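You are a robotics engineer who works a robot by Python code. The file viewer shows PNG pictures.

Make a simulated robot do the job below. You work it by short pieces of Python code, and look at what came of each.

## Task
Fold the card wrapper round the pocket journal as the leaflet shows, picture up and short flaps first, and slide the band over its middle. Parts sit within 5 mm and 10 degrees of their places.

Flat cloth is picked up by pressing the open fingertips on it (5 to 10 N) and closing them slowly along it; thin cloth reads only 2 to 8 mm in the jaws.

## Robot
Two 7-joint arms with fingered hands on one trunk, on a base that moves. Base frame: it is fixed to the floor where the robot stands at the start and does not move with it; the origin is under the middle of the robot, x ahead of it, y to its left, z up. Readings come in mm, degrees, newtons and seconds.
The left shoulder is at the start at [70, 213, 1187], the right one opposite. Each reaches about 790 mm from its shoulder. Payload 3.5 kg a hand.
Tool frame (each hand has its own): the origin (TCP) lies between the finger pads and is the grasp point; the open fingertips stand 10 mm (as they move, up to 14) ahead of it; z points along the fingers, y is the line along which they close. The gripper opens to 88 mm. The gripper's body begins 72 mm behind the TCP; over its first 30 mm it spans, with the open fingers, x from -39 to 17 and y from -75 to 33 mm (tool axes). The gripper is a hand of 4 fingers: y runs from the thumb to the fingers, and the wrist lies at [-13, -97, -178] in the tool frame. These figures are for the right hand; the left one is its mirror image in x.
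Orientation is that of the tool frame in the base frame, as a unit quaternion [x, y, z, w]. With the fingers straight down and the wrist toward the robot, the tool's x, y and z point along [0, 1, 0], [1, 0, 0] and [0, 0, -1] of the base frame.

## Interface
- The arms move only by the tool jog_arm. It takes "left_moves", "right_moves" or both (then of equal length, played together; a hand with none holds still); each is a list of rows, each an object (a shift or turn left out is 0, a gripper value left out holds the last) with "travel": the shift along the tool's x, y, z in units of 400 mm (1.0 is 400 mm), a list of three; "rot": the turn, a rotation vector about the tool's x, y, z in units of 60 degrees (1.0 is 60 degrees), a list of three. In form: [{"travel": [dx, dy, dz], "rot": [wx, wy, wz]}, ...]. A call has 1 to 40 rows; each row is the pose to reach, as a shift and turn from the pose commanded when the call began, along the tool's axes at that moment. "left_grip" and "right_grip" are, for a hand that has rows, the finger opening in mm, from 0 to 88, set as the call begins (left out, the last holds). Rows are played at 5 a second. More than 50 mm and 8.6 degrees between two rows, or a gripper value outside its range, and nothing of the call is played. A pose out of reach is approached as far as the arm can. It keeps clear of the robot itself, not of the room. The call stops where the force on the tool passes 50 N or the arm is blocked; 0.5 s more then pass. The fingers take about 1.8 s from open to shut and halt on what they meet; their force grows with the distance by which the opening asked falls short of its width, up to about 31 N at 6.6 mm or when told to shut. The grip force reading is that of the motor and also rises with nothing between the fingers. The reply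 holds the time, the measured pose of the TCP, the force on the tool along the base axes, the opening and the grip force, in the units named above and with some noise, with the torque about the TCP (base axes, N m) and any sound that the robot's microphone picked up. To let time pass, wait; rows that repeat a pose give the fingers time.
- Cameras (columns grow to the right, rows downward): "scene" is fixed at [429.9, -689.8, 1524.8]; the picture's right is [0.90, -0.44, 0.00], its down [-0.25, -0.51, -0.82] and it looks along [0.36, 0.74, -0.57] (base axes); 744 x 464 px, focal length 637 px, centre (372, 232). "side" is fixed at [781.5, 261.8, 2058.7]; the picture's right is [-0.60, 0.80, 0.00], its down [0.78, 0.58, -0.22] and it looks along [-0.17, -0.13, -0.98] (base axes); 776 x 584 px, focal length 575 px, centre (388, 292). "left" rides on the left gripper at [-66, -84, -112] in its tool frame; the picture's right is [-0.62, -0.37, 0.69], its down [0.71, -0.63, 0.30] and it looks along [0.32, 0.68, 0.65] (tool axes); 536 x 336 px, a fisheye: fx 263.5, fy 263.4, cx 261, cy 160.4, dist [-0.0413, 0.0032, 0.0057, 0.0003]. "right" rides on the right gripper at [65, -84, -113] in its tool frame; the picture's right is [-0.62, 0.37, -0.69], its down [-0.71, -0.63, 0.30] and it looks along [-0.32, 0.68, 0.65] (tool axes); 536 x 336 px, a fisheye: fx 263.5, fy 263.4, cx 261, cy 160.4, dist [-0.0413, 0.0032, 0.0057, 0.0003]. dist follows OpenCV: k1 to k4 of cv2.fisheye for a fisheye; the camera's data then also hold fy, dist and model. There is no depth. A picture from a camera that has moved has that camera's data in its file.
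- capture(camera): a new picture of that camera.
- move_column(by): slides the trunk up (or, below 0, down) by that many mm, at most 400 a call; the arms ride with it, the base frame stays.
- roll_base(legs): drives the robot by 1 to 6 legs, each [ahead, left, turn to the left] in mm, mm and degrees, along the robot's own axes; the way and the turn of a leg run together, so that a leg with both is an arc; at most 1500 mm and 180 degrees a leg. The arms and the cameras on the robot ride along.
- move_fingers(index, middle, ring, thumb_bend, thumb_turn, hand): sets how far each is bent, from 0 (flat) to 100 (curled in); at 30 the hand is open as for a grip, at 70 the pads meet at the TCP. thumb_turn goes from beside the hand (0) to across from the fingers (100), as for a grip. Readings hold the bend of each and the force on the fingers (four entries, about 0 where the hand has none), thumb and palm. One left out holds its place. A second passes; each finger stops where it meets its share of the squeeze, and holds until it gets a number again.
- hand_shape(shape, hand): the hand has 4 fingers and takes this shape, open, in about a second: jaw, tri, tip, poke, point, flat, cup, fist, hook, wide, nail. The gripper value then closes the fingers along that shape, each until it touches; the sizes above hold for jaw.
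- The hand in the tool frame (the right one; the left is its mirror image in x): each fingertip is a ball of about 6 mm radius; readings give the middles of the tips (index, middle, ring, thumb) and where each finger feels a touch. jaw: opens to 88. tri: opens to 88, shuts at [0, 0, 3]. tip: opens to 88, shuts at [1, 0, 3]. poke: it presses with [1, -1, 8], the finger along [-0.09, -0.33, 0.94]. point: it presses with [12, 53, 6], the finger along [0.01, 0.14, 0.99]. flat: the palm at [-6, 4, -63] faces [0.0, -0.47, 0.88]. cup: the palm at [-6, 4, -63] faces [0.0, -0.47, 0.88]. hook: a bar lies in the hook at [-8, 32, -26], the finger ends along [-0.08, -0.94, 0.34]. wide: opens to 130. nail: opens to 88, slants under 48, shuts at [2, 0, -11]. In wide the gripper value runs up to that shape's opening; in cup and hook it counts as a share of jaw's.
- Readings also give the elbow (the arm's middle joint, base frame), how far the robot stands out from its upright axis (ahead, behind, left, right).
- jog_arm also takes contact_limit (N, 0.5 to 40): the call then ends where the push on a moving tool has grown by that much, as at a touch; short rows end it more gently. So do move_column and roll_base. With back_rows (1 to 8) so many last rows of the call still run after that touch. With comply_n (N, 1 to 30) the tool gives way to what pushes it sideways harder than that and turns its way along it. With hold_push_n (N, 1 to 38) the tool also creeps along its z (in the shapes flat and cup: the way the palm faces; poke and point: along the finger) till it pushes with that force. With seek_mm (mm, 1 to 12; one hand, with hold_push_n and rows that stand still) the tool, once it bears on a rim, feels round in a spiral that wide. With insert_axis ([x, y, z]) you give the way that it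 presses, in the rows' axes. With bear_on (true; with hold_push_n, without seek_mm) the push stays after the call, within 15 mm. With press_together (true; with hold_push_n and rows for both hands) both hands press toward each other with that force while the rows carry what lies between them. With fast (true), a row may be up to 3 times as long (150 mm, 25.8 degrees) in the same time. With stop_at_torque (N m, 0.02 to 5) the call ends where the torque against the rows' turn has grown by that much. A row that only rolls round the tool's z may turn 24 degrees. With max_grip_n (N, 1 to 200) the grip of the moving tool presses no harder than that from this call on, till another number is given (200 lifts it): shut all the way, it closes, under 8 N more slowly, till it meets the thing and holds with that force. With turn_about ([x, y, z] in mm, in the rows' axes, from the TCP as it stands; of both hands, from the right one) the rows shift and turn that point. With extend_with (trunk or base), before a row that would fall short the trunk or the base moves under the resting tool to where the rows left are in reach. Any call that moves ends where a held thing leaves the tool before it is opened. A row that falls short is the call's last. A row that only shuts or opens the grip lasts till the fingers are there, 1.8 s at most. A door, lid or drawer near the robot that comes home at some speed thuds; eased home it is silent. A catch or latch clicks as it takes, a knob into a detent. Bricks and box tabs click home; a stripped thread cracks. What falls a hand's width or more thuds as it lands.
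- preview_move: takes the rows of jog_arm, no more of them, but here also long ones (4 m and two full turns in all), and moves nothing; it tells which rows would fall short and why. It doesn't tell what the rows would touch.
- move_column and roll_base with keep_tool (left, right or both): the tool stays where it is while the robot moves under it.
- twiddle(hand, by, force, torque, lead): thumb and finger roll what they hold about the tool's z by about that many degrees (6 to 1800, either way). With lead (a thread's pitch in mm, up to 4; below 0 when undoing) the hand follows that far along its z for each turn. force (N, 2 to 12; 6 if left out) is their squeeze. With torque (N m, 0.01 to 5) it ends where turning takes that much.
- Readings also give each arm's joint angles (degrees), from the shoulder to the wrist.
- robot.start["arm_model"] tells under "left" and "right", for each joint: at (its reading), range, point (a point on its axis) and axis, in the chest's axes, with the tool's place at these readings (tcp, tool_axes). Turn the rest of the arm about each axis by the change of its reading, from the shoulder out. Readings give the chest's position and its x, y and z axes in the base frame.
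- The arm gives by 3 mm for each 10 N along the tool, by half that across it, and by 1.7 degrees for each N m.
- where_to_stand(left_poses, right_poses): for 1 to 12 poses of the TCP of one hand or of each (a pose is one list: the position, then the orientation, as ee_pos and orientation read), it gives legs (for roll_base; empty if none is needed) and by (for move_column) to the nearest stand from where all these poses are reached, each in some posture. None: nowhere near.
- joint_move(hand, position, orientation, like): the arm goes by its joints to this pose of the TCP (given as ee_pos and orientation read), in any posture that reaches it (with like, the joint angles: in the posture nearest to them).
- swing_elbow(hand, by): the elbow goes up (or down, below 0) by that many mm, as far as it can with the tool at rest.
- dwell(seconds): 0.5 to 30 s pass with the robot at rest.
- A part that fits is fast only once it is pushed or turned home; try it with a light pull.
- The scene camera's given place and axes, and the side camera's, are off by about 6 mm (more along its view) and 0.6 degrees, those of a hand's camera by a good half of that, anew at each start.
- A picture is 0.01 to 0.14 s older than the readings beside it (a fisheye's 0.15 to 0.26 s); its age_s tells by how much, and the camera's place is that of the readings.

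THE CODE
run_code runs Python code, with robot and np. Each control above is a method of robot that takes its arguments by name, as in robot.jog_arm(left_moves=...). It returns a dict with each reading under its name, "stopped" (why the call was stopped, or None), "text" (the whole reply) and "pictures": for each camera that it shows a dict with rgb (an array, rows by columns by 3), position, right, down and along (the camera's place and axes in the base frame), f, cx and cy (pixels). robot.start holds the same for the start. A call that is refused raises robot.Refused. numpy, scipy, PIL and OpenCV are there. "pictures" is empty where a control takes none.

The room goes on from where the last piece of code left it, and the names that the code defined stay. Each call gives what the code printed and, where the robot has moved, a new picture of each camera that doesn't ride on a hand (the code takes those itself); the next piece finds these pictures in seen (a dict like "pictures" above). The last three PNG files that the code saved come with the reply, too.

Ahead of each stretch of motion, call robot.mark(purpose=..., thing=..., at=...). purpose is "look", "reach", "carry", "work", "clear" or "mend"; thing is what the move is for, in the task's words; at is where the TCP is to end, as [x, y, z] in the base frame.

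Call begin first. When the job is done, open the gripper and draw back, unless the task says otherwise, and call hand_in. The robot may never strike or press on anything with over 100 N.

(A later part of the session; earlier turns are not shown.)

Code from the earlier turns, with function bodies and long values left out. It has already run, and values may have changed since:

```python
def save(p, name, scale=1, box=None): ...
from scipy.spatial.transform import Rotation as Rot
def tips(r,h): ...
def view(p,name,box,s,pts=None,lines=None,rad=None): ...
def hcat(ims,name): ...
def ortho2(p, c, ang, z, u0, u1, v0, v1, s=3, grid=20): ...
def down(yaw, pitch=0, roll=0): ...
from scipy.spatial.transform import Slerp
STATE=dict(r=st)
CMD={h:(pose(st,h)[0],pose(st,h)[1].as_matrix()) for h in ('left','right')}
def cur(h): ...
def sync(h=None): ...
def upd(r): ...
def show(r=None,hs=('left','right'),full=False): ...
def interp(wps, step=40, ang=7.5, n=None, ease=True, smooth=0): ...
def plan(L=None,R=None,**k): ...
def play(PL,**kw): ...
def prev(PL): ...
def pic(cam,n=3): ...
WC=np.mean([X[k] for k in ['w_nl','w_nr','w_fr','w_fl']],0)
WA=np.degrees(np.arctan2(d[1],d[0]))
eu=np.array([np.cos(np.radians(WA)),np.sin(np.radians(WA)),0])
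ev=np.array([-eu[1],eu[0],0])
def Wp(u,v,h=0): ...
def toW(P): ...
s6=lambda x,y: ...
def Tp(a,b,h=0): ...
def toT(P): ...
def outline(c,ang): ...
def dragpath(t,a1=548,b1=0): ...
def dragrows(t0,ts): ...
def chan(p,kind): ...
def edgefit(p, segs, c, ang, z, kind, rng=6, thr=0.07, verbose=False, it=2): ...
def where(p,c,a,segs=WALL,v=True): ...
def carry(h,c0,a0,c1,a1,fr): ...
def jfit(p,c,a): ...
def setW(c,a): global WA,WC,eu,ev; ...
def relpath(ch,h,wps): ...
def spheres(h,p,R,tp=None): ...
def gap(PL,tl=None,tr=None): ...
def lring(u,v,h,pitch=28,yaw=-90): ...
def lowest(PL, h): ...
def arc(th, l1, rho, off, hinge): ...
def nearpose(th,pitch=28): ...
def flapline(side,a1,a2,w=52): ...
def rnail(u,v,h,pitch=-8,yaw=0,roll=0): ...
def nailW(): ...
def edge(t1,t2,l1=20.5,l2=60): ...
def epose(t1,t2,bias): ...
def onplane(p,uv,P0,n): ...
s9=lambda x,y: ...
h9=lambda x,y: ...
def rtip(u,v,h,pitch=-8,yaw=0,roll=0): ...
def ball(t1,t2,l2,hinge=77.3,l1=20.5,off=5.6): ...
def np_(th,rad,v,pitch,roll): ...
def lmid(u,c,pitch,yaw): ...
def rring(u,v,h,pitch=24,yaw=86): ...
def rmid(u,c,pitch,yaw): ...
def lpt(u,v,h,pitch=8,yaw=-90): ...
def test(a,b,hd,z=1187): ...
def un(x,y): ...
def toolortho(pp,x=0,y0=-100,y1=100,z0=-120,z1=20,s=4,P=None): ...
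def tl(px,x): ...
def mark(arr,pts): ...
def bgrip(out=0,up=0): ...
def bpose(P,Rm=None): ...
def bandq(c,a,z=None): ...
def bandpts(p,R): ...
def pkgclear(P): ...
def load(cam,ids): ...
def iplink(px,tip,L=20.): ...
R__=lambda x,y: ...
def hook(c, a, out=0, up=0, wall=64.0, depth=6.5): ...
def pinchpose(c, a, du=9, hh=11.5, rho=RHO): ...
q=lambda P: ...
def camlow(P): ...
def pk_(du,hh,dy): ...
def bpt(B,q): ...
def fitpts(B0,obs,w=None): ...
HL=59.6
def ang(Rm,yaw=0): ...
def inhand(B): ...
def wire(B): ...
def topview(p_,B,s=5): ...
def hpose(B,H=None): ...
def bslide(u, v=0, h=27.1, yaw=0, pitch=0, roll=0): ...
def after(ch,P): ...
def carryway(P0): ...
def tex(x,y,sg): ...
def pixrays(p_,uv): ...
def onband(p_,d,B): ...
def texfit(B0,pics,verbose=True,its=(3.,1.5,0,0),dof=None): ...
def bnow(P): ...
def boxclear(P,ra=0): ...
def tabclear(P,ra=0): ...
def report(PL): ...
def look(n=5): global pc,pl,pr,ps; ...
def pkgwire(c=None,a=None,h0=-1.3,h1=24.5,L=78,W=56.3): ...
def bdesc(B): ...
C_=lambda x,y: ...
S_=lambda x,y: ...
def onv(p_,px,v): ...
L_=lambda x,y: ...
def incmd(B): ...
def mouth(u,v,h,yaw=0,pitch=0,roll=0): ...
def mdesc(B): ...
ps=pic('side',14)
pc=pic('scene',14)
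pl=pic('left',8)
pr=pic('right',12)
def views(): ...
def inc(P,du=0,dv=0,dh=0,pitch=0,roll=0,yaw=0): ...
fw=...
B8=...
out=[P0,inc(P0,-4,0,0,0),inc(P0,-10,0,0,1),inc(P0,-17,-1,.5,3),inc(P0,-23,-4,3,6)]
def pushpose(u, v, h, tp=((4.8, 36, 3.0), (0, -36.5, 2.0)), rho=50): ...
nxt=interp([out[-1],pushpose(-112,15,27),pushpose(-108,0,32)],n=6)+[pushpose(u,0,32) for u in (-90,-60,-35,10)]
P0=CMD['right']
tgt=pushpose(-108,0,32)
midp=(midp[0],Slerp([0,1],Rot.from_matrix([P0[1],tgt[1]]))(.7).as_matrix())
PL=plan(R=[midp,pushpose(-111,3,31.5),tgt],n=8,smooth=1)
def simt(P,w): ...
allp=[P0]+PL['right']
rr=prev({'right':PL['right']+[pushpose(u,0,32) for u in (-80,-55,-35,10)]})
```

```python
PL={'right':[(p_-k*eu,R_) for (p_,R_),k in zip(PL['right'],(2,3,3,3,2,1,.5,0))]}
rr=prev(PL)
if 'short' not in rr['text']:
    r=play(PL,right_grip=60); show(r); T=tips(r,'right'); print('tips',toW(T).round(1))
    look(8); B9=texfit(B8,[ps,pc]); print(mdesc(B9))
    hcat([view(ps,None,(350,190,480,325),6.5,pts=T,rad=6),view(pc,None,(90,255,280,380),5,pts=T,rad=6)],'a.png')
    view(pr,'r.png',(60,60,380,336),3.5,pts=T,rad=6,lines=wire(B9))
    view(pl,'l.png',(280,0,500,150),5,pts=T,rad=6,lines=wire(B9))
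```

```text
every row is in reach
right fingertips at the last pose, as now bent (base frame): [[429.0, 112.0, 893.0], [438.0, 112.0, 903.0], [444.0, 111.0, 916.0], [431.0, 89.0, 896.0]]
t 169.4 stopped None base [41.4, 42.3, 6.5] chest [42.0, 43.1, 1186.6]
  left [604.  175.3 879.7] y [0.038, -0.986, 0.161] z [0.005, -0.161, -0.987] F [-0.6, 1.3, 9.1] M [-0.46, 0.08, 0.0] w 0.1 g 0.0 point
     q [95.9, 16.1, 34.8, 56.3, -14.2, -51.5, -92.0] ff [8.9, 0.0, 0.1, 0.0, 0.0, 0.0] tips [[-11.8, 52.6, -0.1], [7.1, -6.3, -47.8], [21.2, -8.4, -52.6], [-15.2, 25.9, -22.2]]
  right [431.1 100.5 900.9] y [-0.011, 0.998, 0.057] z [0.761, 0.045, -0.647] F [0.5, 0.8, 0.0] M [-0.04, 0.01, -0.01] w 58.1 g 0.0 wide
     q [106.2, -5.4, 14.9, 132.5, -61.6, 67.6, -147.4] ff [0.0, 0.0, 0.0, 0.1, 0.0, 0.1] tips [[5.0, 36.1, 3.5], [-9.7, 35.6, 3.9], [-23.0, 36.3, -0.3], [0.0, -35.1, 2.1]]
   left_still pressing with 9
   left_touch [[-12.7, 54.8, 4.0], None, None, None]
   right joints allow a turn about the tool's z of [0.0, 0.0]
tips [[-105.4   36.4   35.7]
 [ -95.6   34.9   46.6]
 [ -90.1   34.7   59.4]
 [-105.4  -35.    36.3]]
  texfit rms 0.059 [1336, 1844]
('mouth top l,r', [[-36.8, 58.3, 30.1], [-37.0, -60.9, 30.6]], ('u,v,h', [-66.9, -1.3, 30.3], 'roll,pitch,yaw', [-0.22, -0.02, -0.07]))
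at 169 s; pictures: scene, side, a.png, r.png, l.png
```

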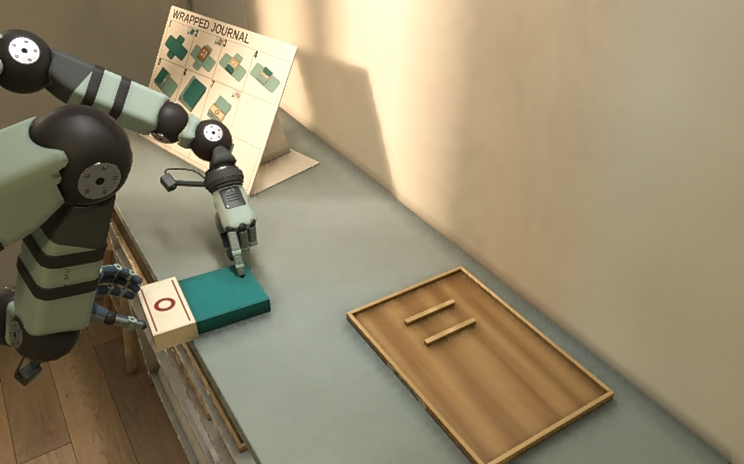

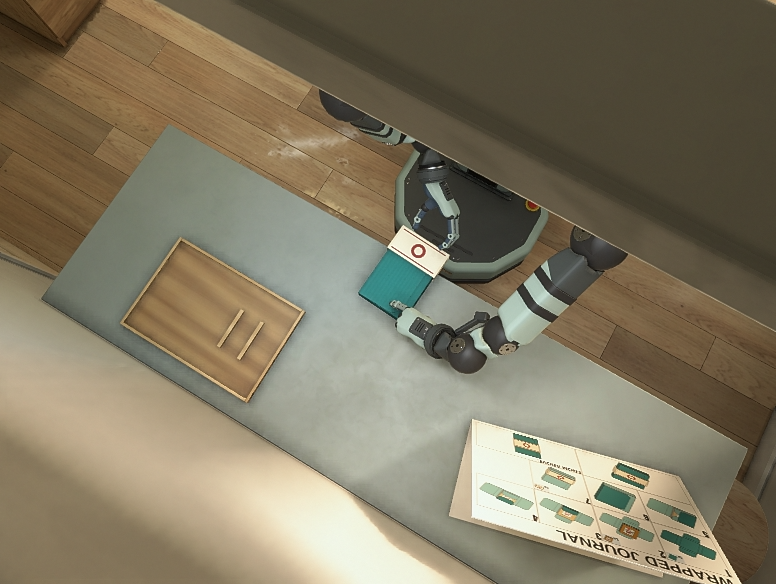

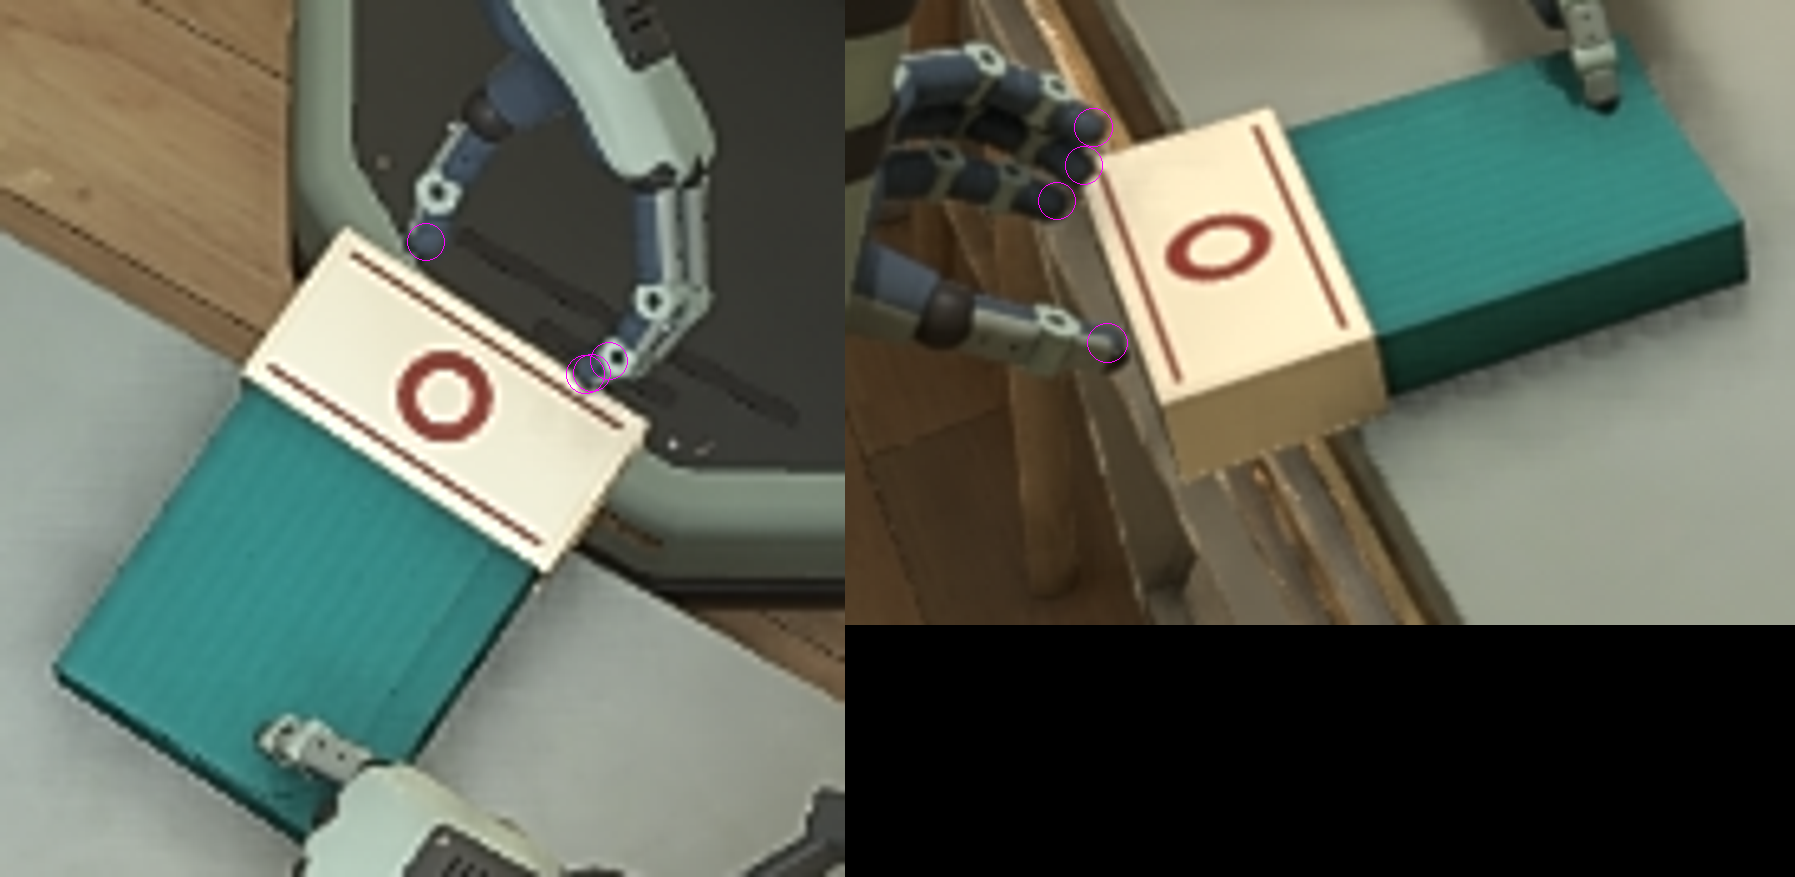

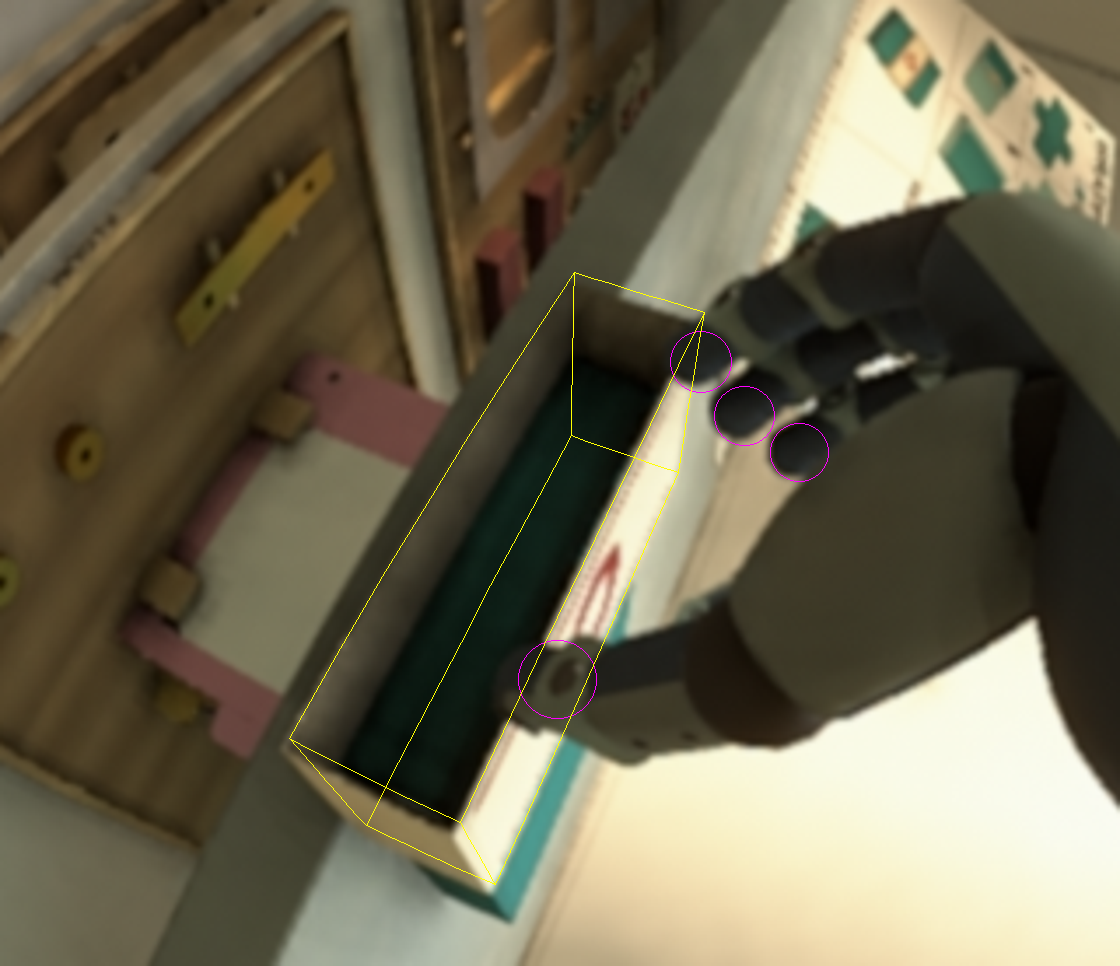

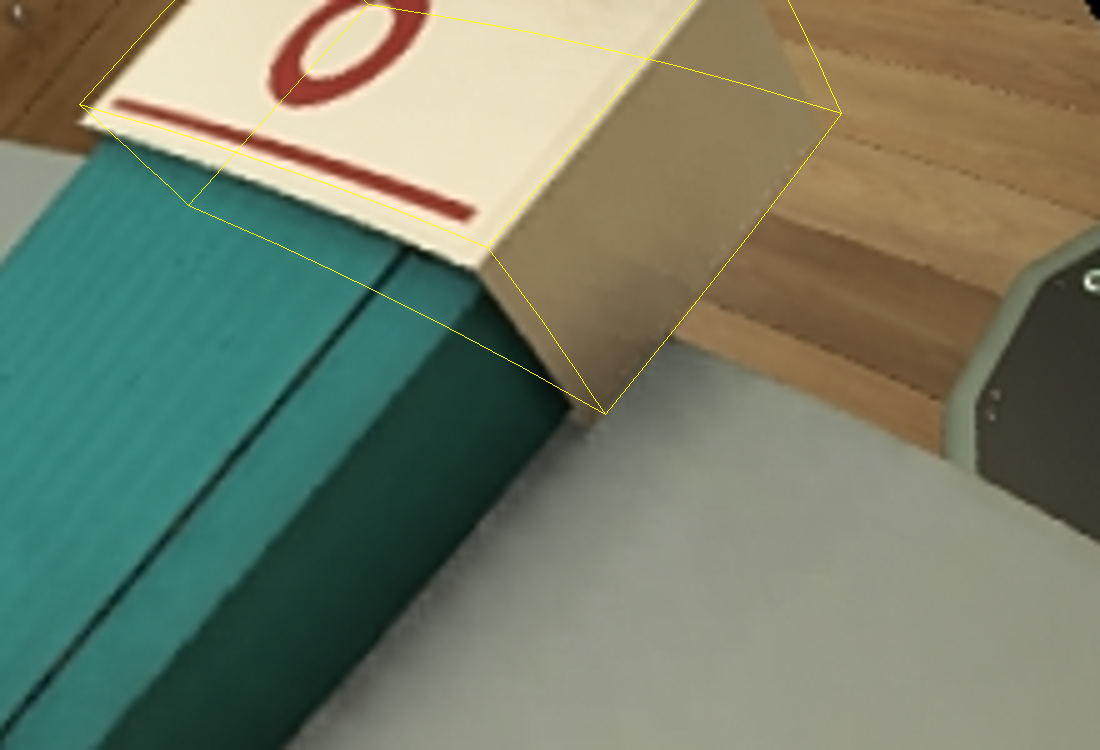

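```python
print('offset',(cur('right')[0]-CMD['right'][0]).round(1)); print(r['text'][-700:])
P0=CMD['right']
robot.mark(purpose='work',thing='band',at=pushpose(-35,0,32)[0].round().tolist())
PL={'right':[inc(P0,du,0,dh) for du,dh in ((.5,-2),(2.5,-3.5),(6,-3.7),(10,-3.7),(14,-3.7),(17.5,-3.7),(19.5,-3.7))]}
r=play(PL,contact_limit=7); show(r); T=tips(r,'right'); print('tips',toW(T).round(1),'offset',(cur('right')[0]-CMD['right'][0]).round(1))
look(8); B10=texfit((B9[0]+16*eu,B9[1]),[ps,pc]); print(mdesc(B10))
hcat([view(ps,None,(350,190,480,325),6.5,pts=T,rad=6),view(pc,None,(110,255,280,370),5.5,pts=T,rad=6)],'a.png')
view(pr,'r.png',(60,60,380,336),3.5,pts=T,rad=6)
```

```text
offset [2.5 0.  4.2]

right_moment: [-0.04, 0.01, -0.01]
right_width: 58.1
right_grasp_force: 0.0
right_shape: wide
right_bend: [43.0, 43.0, 43.0, 44.0, 99.0]
right_finger forces: [0.0, 0.0, 0.0, 0.1, 0.0, 0.1]
right_fingertips: [[5.0, 36.1, 3.5], [-9.7, 35.6, 3.9], [-23.0, 36.3, -0.3], [0.0, -35.1, 2.1]]
right_joint angles: [106.2, -5.4, 14.9, 132.5, -61.6, 67.6, -147.4]
right_elbow: [414.5, -93.5, 1242.9]
right joints allow a turn about the tool's z of: [0.0, 0.0]
trunk travel left (down, up): [-751.0, 89.0]
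robot x, y, heading: [41.4, 42.3, 6.5]
stands out: [639.0, 265.0, 353.0, 270.0]
chest position: [42.0, 43.1, 1186.6]
chest axes: [[0.994, 0.1093, -0.0024], [-0.1093, 0.994, -0.0006], [0.0023, 0.0008, 1.0]]
t 171.3 stopped None base [41.4, 42.3, 6.5] chest [42.0, 43.1, 1186.5]
  left [604.  175.4 879.8] y [0.04, -0.986, 0.161] z [0.005, -0.161, -0.987] F [1.0, -0.5, 8.5] M [-0.47, 0.06, -0.01] w 80.6 g 0.1 point
     q [96.0, 16.1, 34.8, 56.3, -14.1, -51.5, -91.9] ff [8.5, 0.0, 0.0, 0.0, 0.0, 0.0] tips [[-11.8, 52.6, -0.1], [7.1, -6.3, -47.8], [21.2, -8.4, -52.6], [-15.2, 25.9, -22.2]]
  right [447.5 101.9 894.4] y [-0.012, 0.998, 0.058] z [0.762, 0.047, -0.645] F [-1.7, -0.2, -1.1] M [0.02, 0.04, 0.03] w 59.2 g 0.1 wide
     q [108.1, -2.8, 17.3, 129.6, -48.5, 64.4, -136.4] ff [1.0, 0.0, 0.1, 0.0, 1.1, 0.1] tips [[5.0, 36.1, 3.5], [-9.7, 35.6, 3.9], [-23.0, 36.3, -0.3], [-0.2, -36.5, 2.1]]
   left_still pressing with 9
   left_touch [[-12.3, 54.2, 5.0], None, None, None]
   right_touch [[1.2, 37.4, 5.9], None, None, [-4.1, -38.2, 6.1]]
   right joints allow a turn about the tool's z of [0.0, 0.0]
tips [[-88.9  37.1  29.2]
 [-79.2  35.7  40.1]
 [-73.8  35.4  53. ]
 [-88.8 -35.7  29.8]] offset [-0.6  0.6  1.4]
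  texfit rms 0.074 [1343, 1801]
('mouth top l,r', [[-25.3, 58.1, 30.0], [-23.1, -61.1, 30.4]], ('u,v,h', [-54.2, -2.1, 30.8], 'roll,pitch,yaw', [-0.19, 1.27, 1.06]))
at 171 s; pictures: scene, side, a.png, r.png
```

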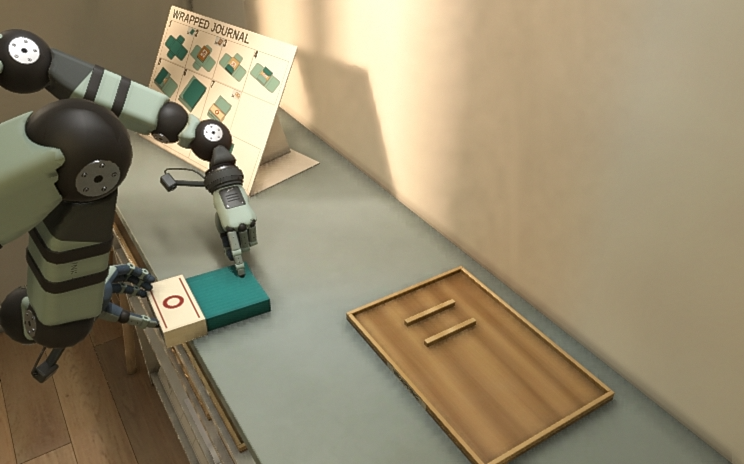

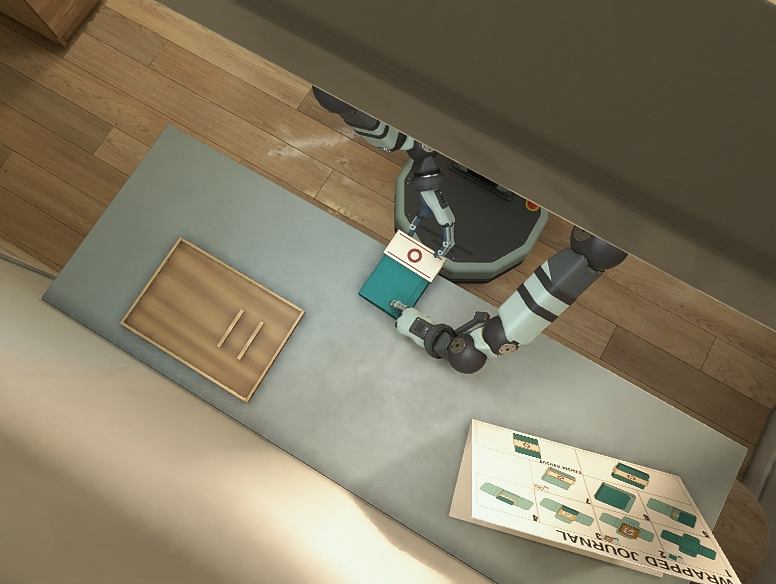

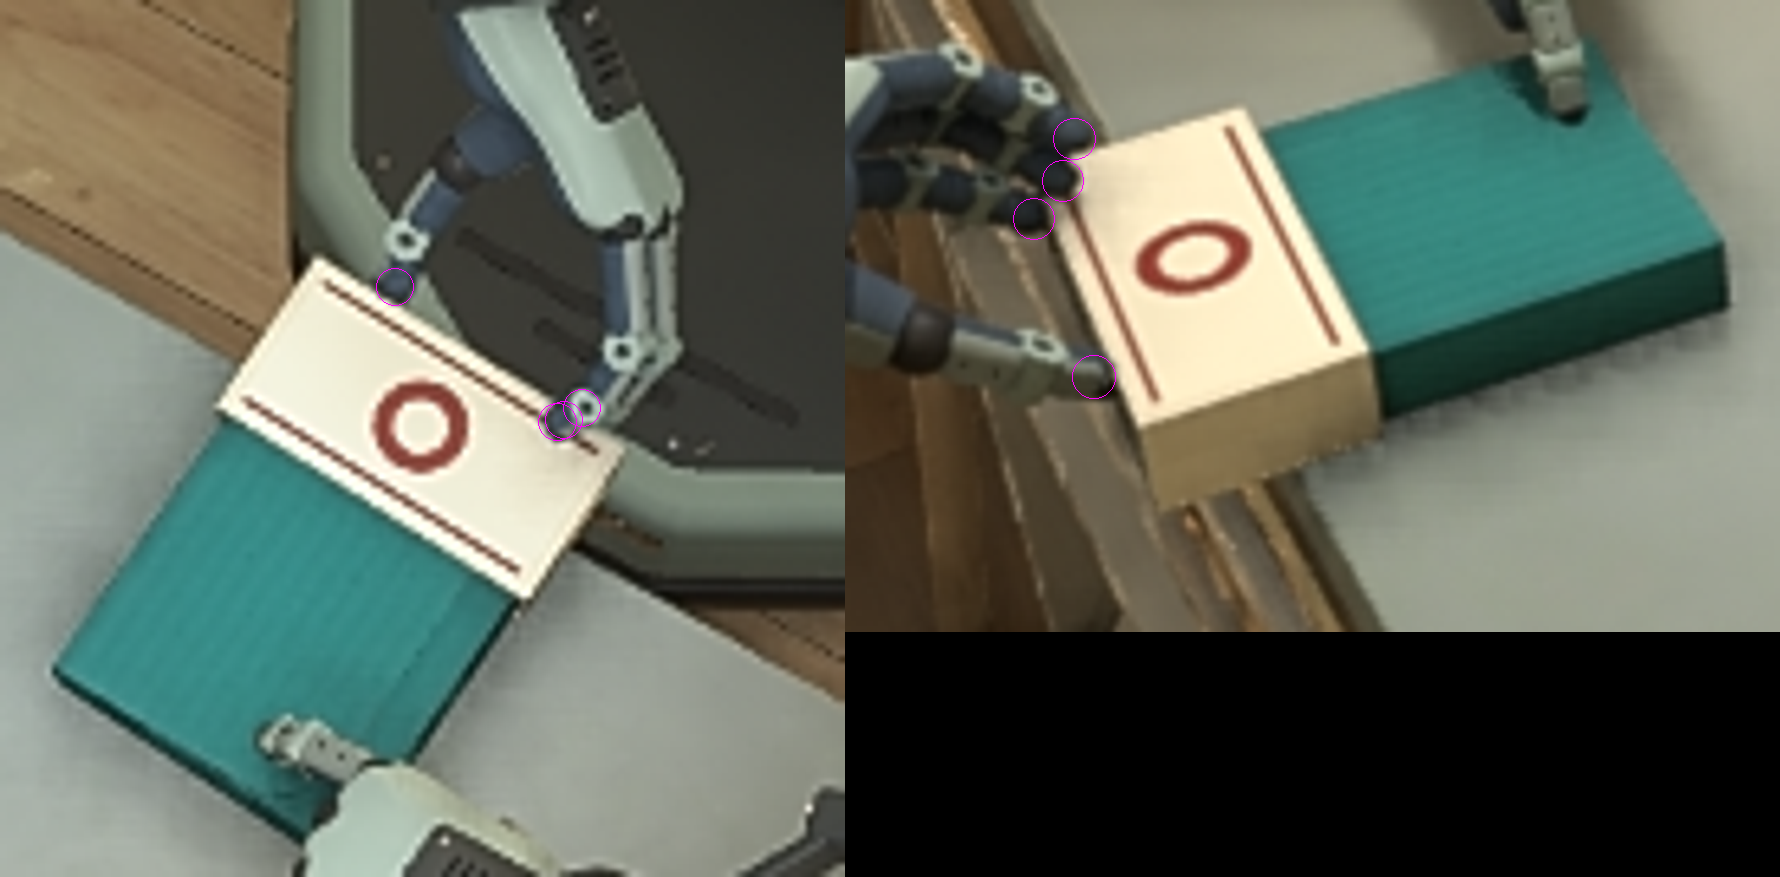

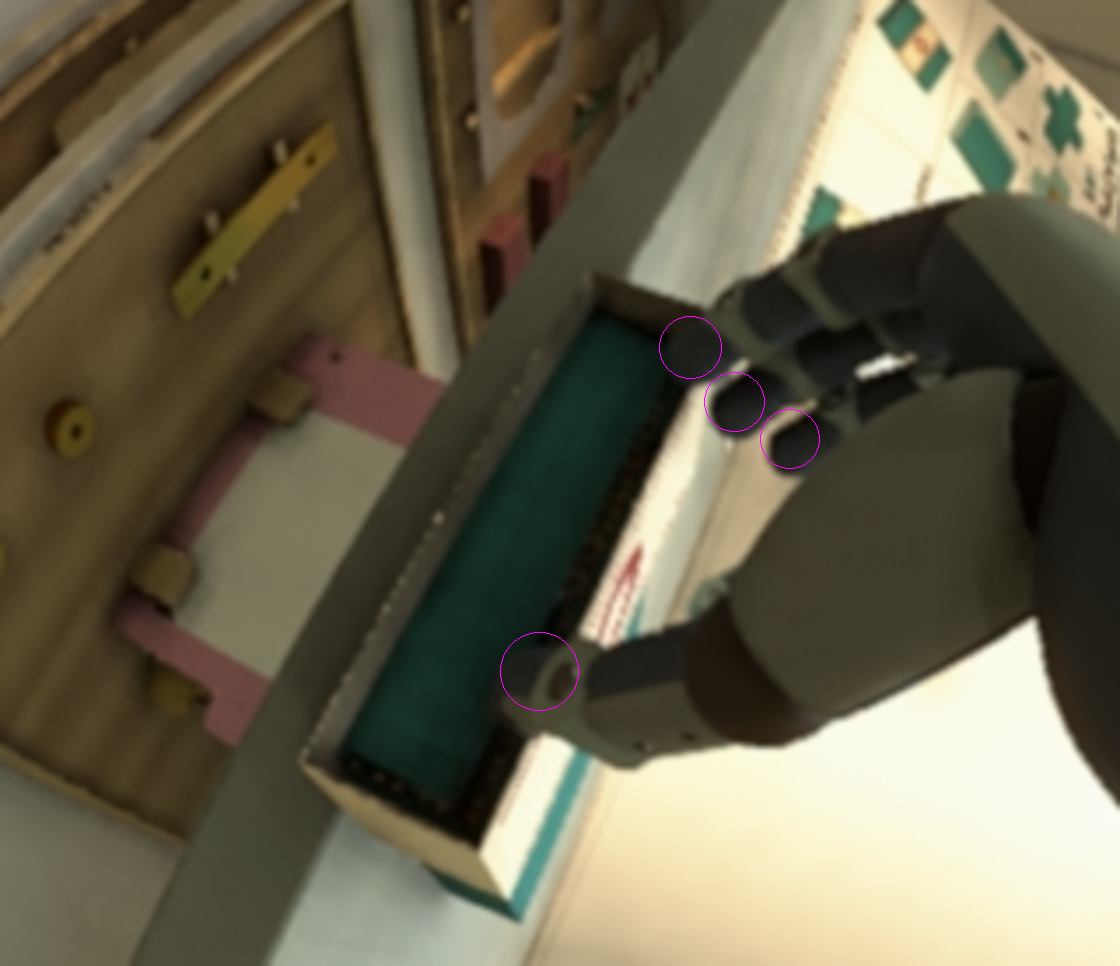

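```python
P0=CMD['right']
seq=[(1,1.5),(2.5,3),(5,3.7),(9,3.8)]+[(u,3.8) for u in (14,19,24,29,34,39,43.5,47,49)]
PL={'right':[inc(P0,du,0,dh,yaw=-.5*min(1,du/15)) for du,dh in seq]}; rr=prev(PL); print(gap(PL))
r=play(PL,contact_limit=9); show(r); T=tips(r,'right'); print('tips',toW(T).round(1),'offset',(cur('right')[0]-CMD['right'][0]).round(1))
look(8); u_=toW(T)[[0,3],0].mean()+34.5; B11=texfit(bslide(u_,-2,30.3),[ps,pc]); print(mdesc(B11))
hcat([view(ps,None,(340,200,470,335),6.5,pts=T,rad=6),view(pc,None,(120,245,290,360),5.5,pts=T,rad=6)],'a.png')
ortho2(ps,WC,WA,WC[2]+26,-110,110,-100,100,s=4,grid=20)[0].save('b.png')
save(pl,'l.png',2.5)
```

```text
every row is in reach
right fingertips at the last pose, as now bent (base frame): [[497.0, 140.0, 894.0], [507.0, 140.0, 904.0], [513.0, 139.0, 918.0], [500.0, 67.0, 894.0]]
[114, 113, 110, 106, 101, 96, 91, 86, 81, 76, 72, 69, 67]
t 174.4 stopped None base [41.4, 42.3, 6.5] chest [42.3, 43.5, 1189.0]
  left [607.2 176.4 880.8] y [0.051, -0.986, 0.162] z [0.01, -0.161, -0.987] F [5.7, 0.3, 9.5] M [-0.52, 0.11, 0.31] w 0.2 g 0.1 point
     q [95.8, 16.2, 34.9, 56.0, -14.0, -51.1, -91.7] ff [9.3, 0.1, 0.0, 0.0, 0.0, 0.1] tips [[-13.0, 51.5, -0.1], [7.1, -6.3, -47.8], [21.2, -8.4, -52.6], [-15.2, 25.9, -22.2]]
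  right [493.9 104.1 898.1] y [-0.008, 0.998, 0.056] z [0.757, 0.042, -0.652] F [-7.6, 1.0, -0.2] M [0.08, 0.13, 0.16] w 47.1 g 5.1 wide
     q [111.7, 1.6, 21.7, 122.8, -29.4, 55.4, -120.4] ff [7.7, 0.1, 0.1, 0.1, 2.0, 0.0] tips [[6.1, 31.4, 3.7], [-9.1, 31.2, 3.6], [-23.0, 36.3, -0.3], [2.7, -22.5, 2.9]]
   left_still pressing with 9
   left_touch [[-13.8, 53.1, 3.8], None, None, None]
   right_touch [[6.0, 34.6, 9.0], None, None, [-1.8, -25.8, 9.4]]
   right joints allow a turn about the tool's z of [10.0, -60.0]
tips [[-43.1  32.7  31.6]
 [-33.3  31.5  43.2]
 [-27.   35.7  56.5]
 [-43.3 -21.3  31.7]] offset [-3.2  0.7  1.3]
  texfit rms 0.07 [1368, 1679]
('mouth top l,r', [[21.6, 59.5, 30.1], [23.8, -59.7, 30.4]], ('u,v,h', [-7.3, -0.6, 30.9], 'roll,pitch,yaw', [-0.12, 1.29, 1.08]))
at 174 s; pictures: scene, side, a.png, b.png, l.png
```

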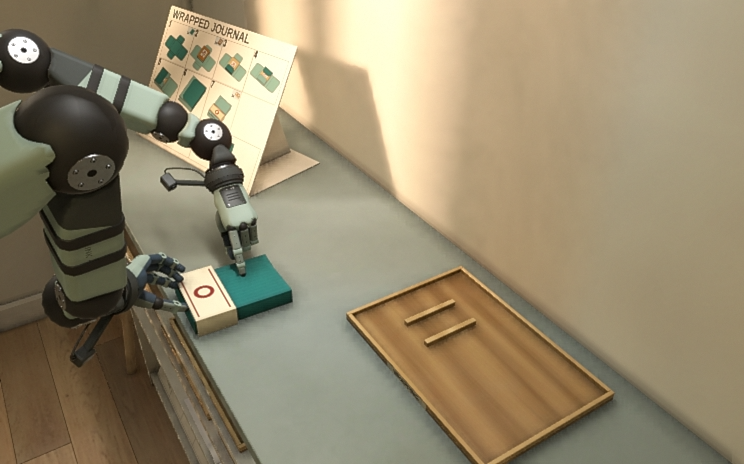

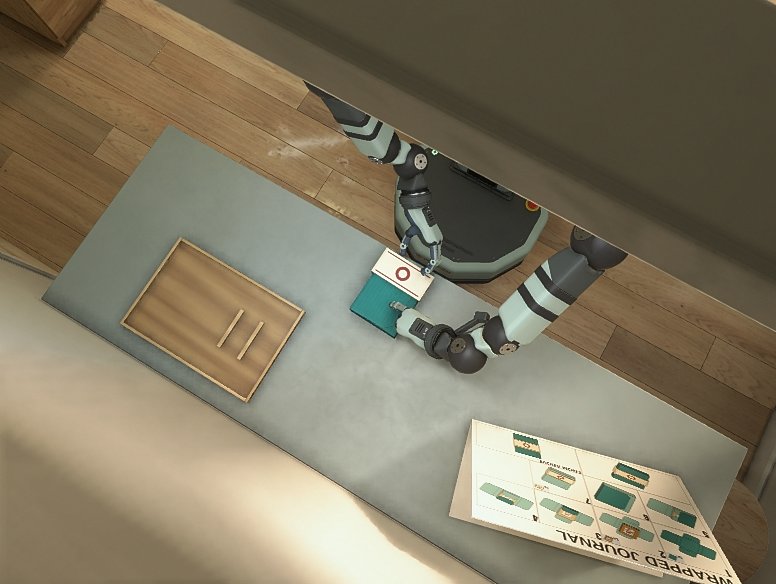

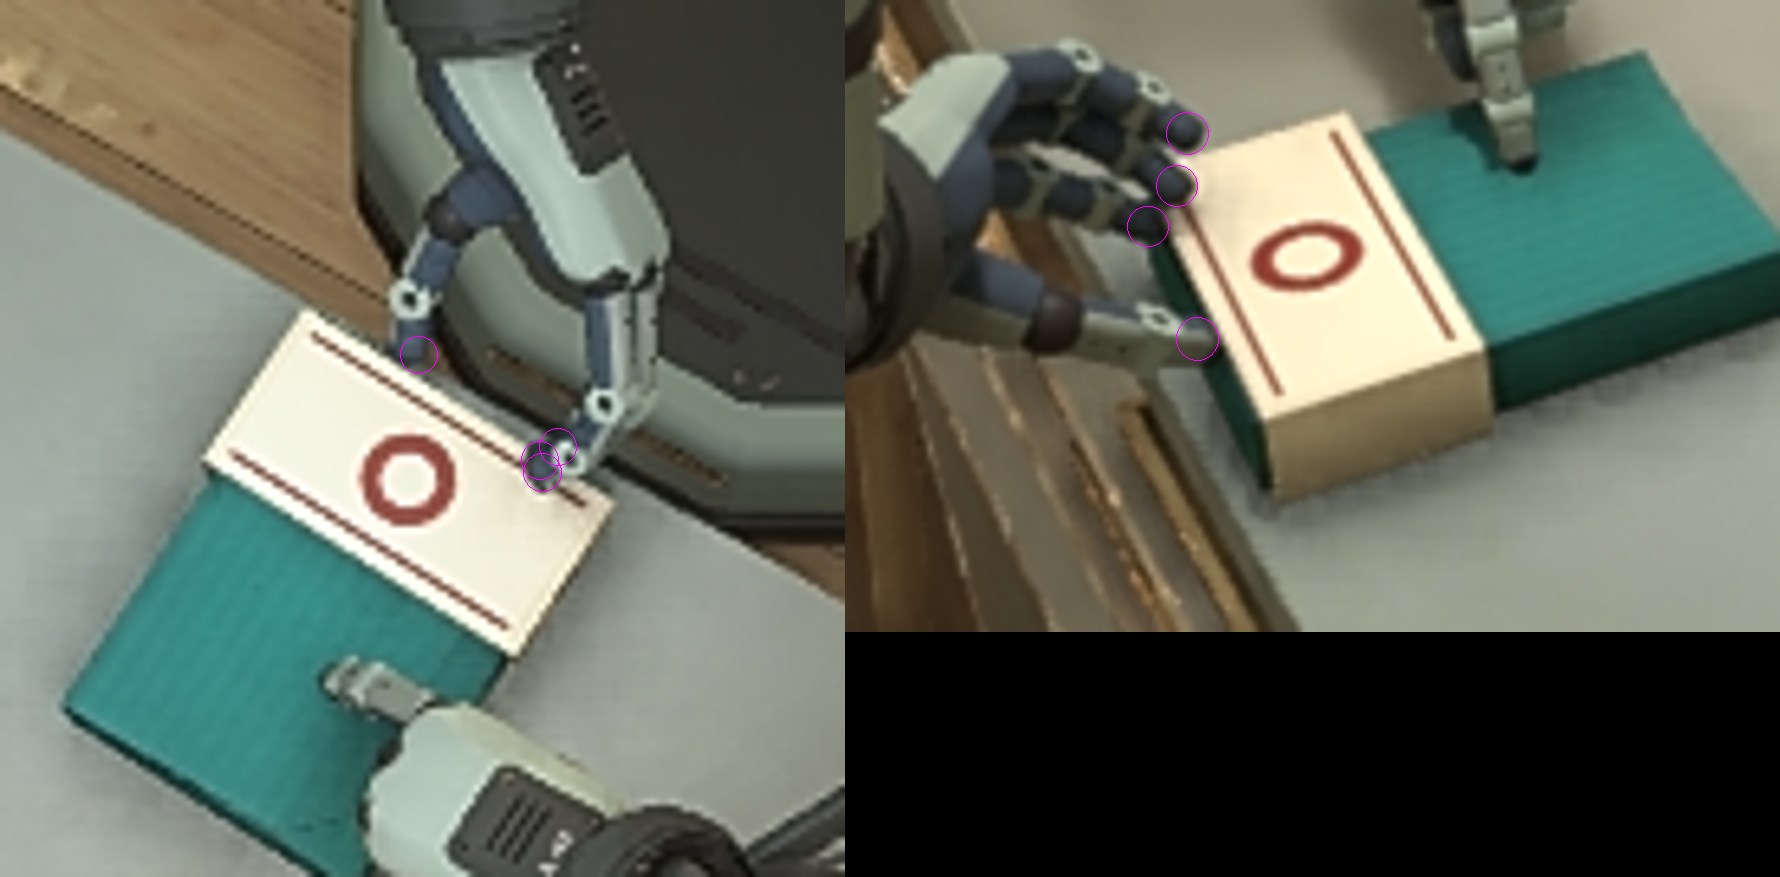

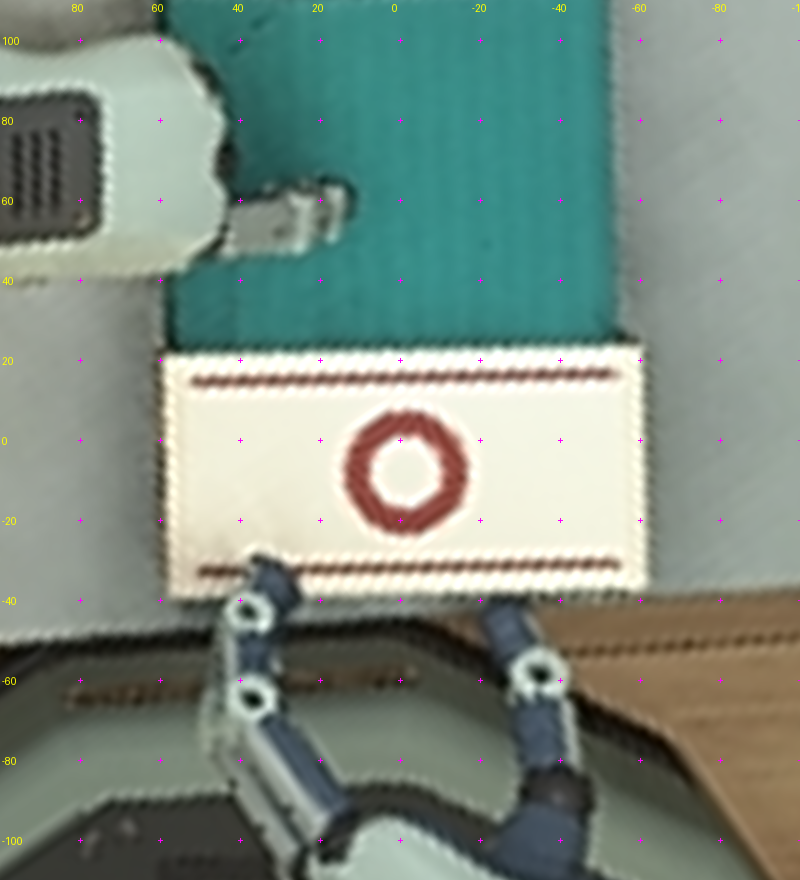

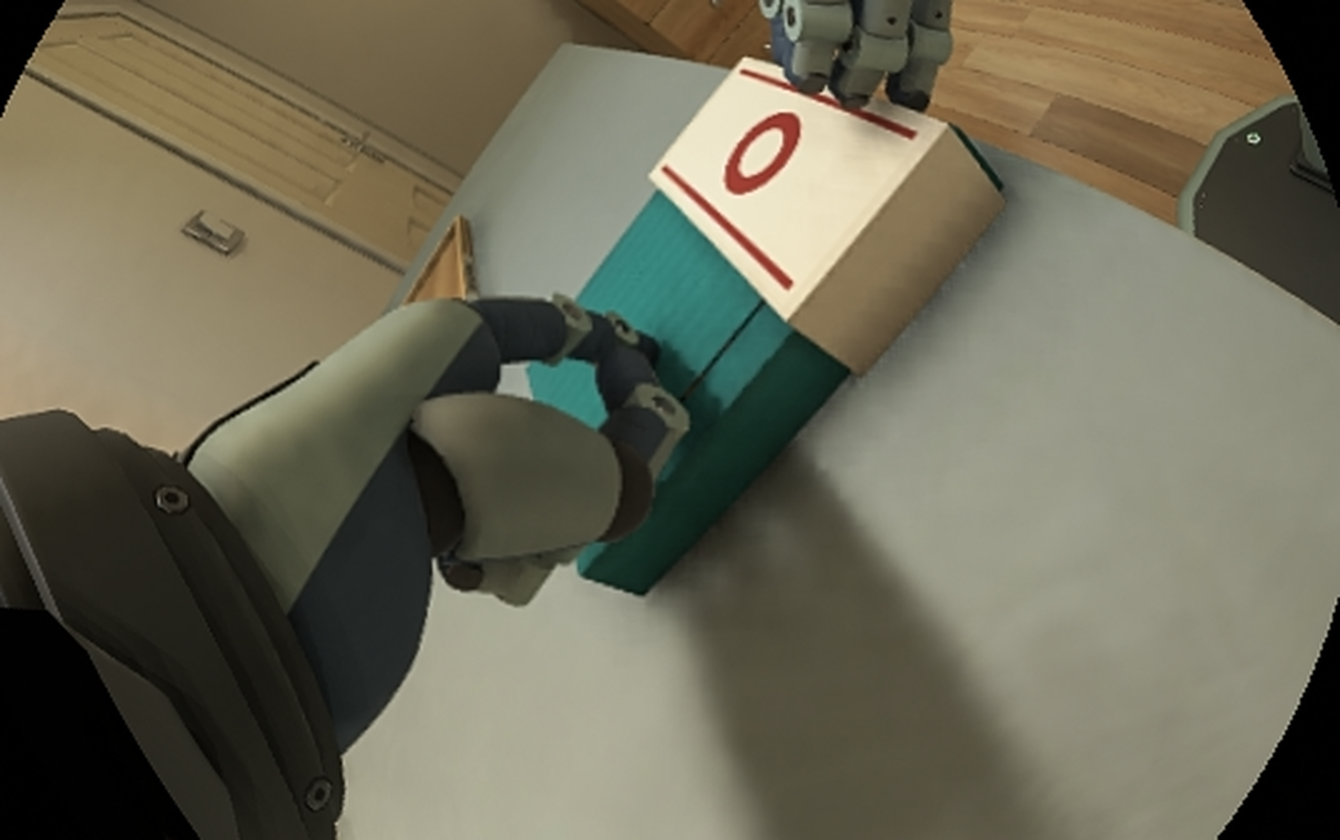

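```python
ps=pic('side',12); pc=pic('scene',12)
view(pc,'a.png',(165,245,305,345),11); view(ps,'b.png',(335,235,450,345),11)
segs=[((-10,55.2),(78,55.2)),((-10,-55.2),(78,-55.2)),((77,55),(77,-55))]
c3,a3=edgefit(ps,segs,Wp(37,1),WA+1,WC[2]+25,'green',verbose=True); print(toW(c3).round(1),round(a3-WA,2))
```

```text
n 77 grow 0.86 {0: -0.1, 1: -0.0, 2: 0.0}
[38.5  2.3  0. ] 1.63
at 174 s; pictures: a.png, b.png
```

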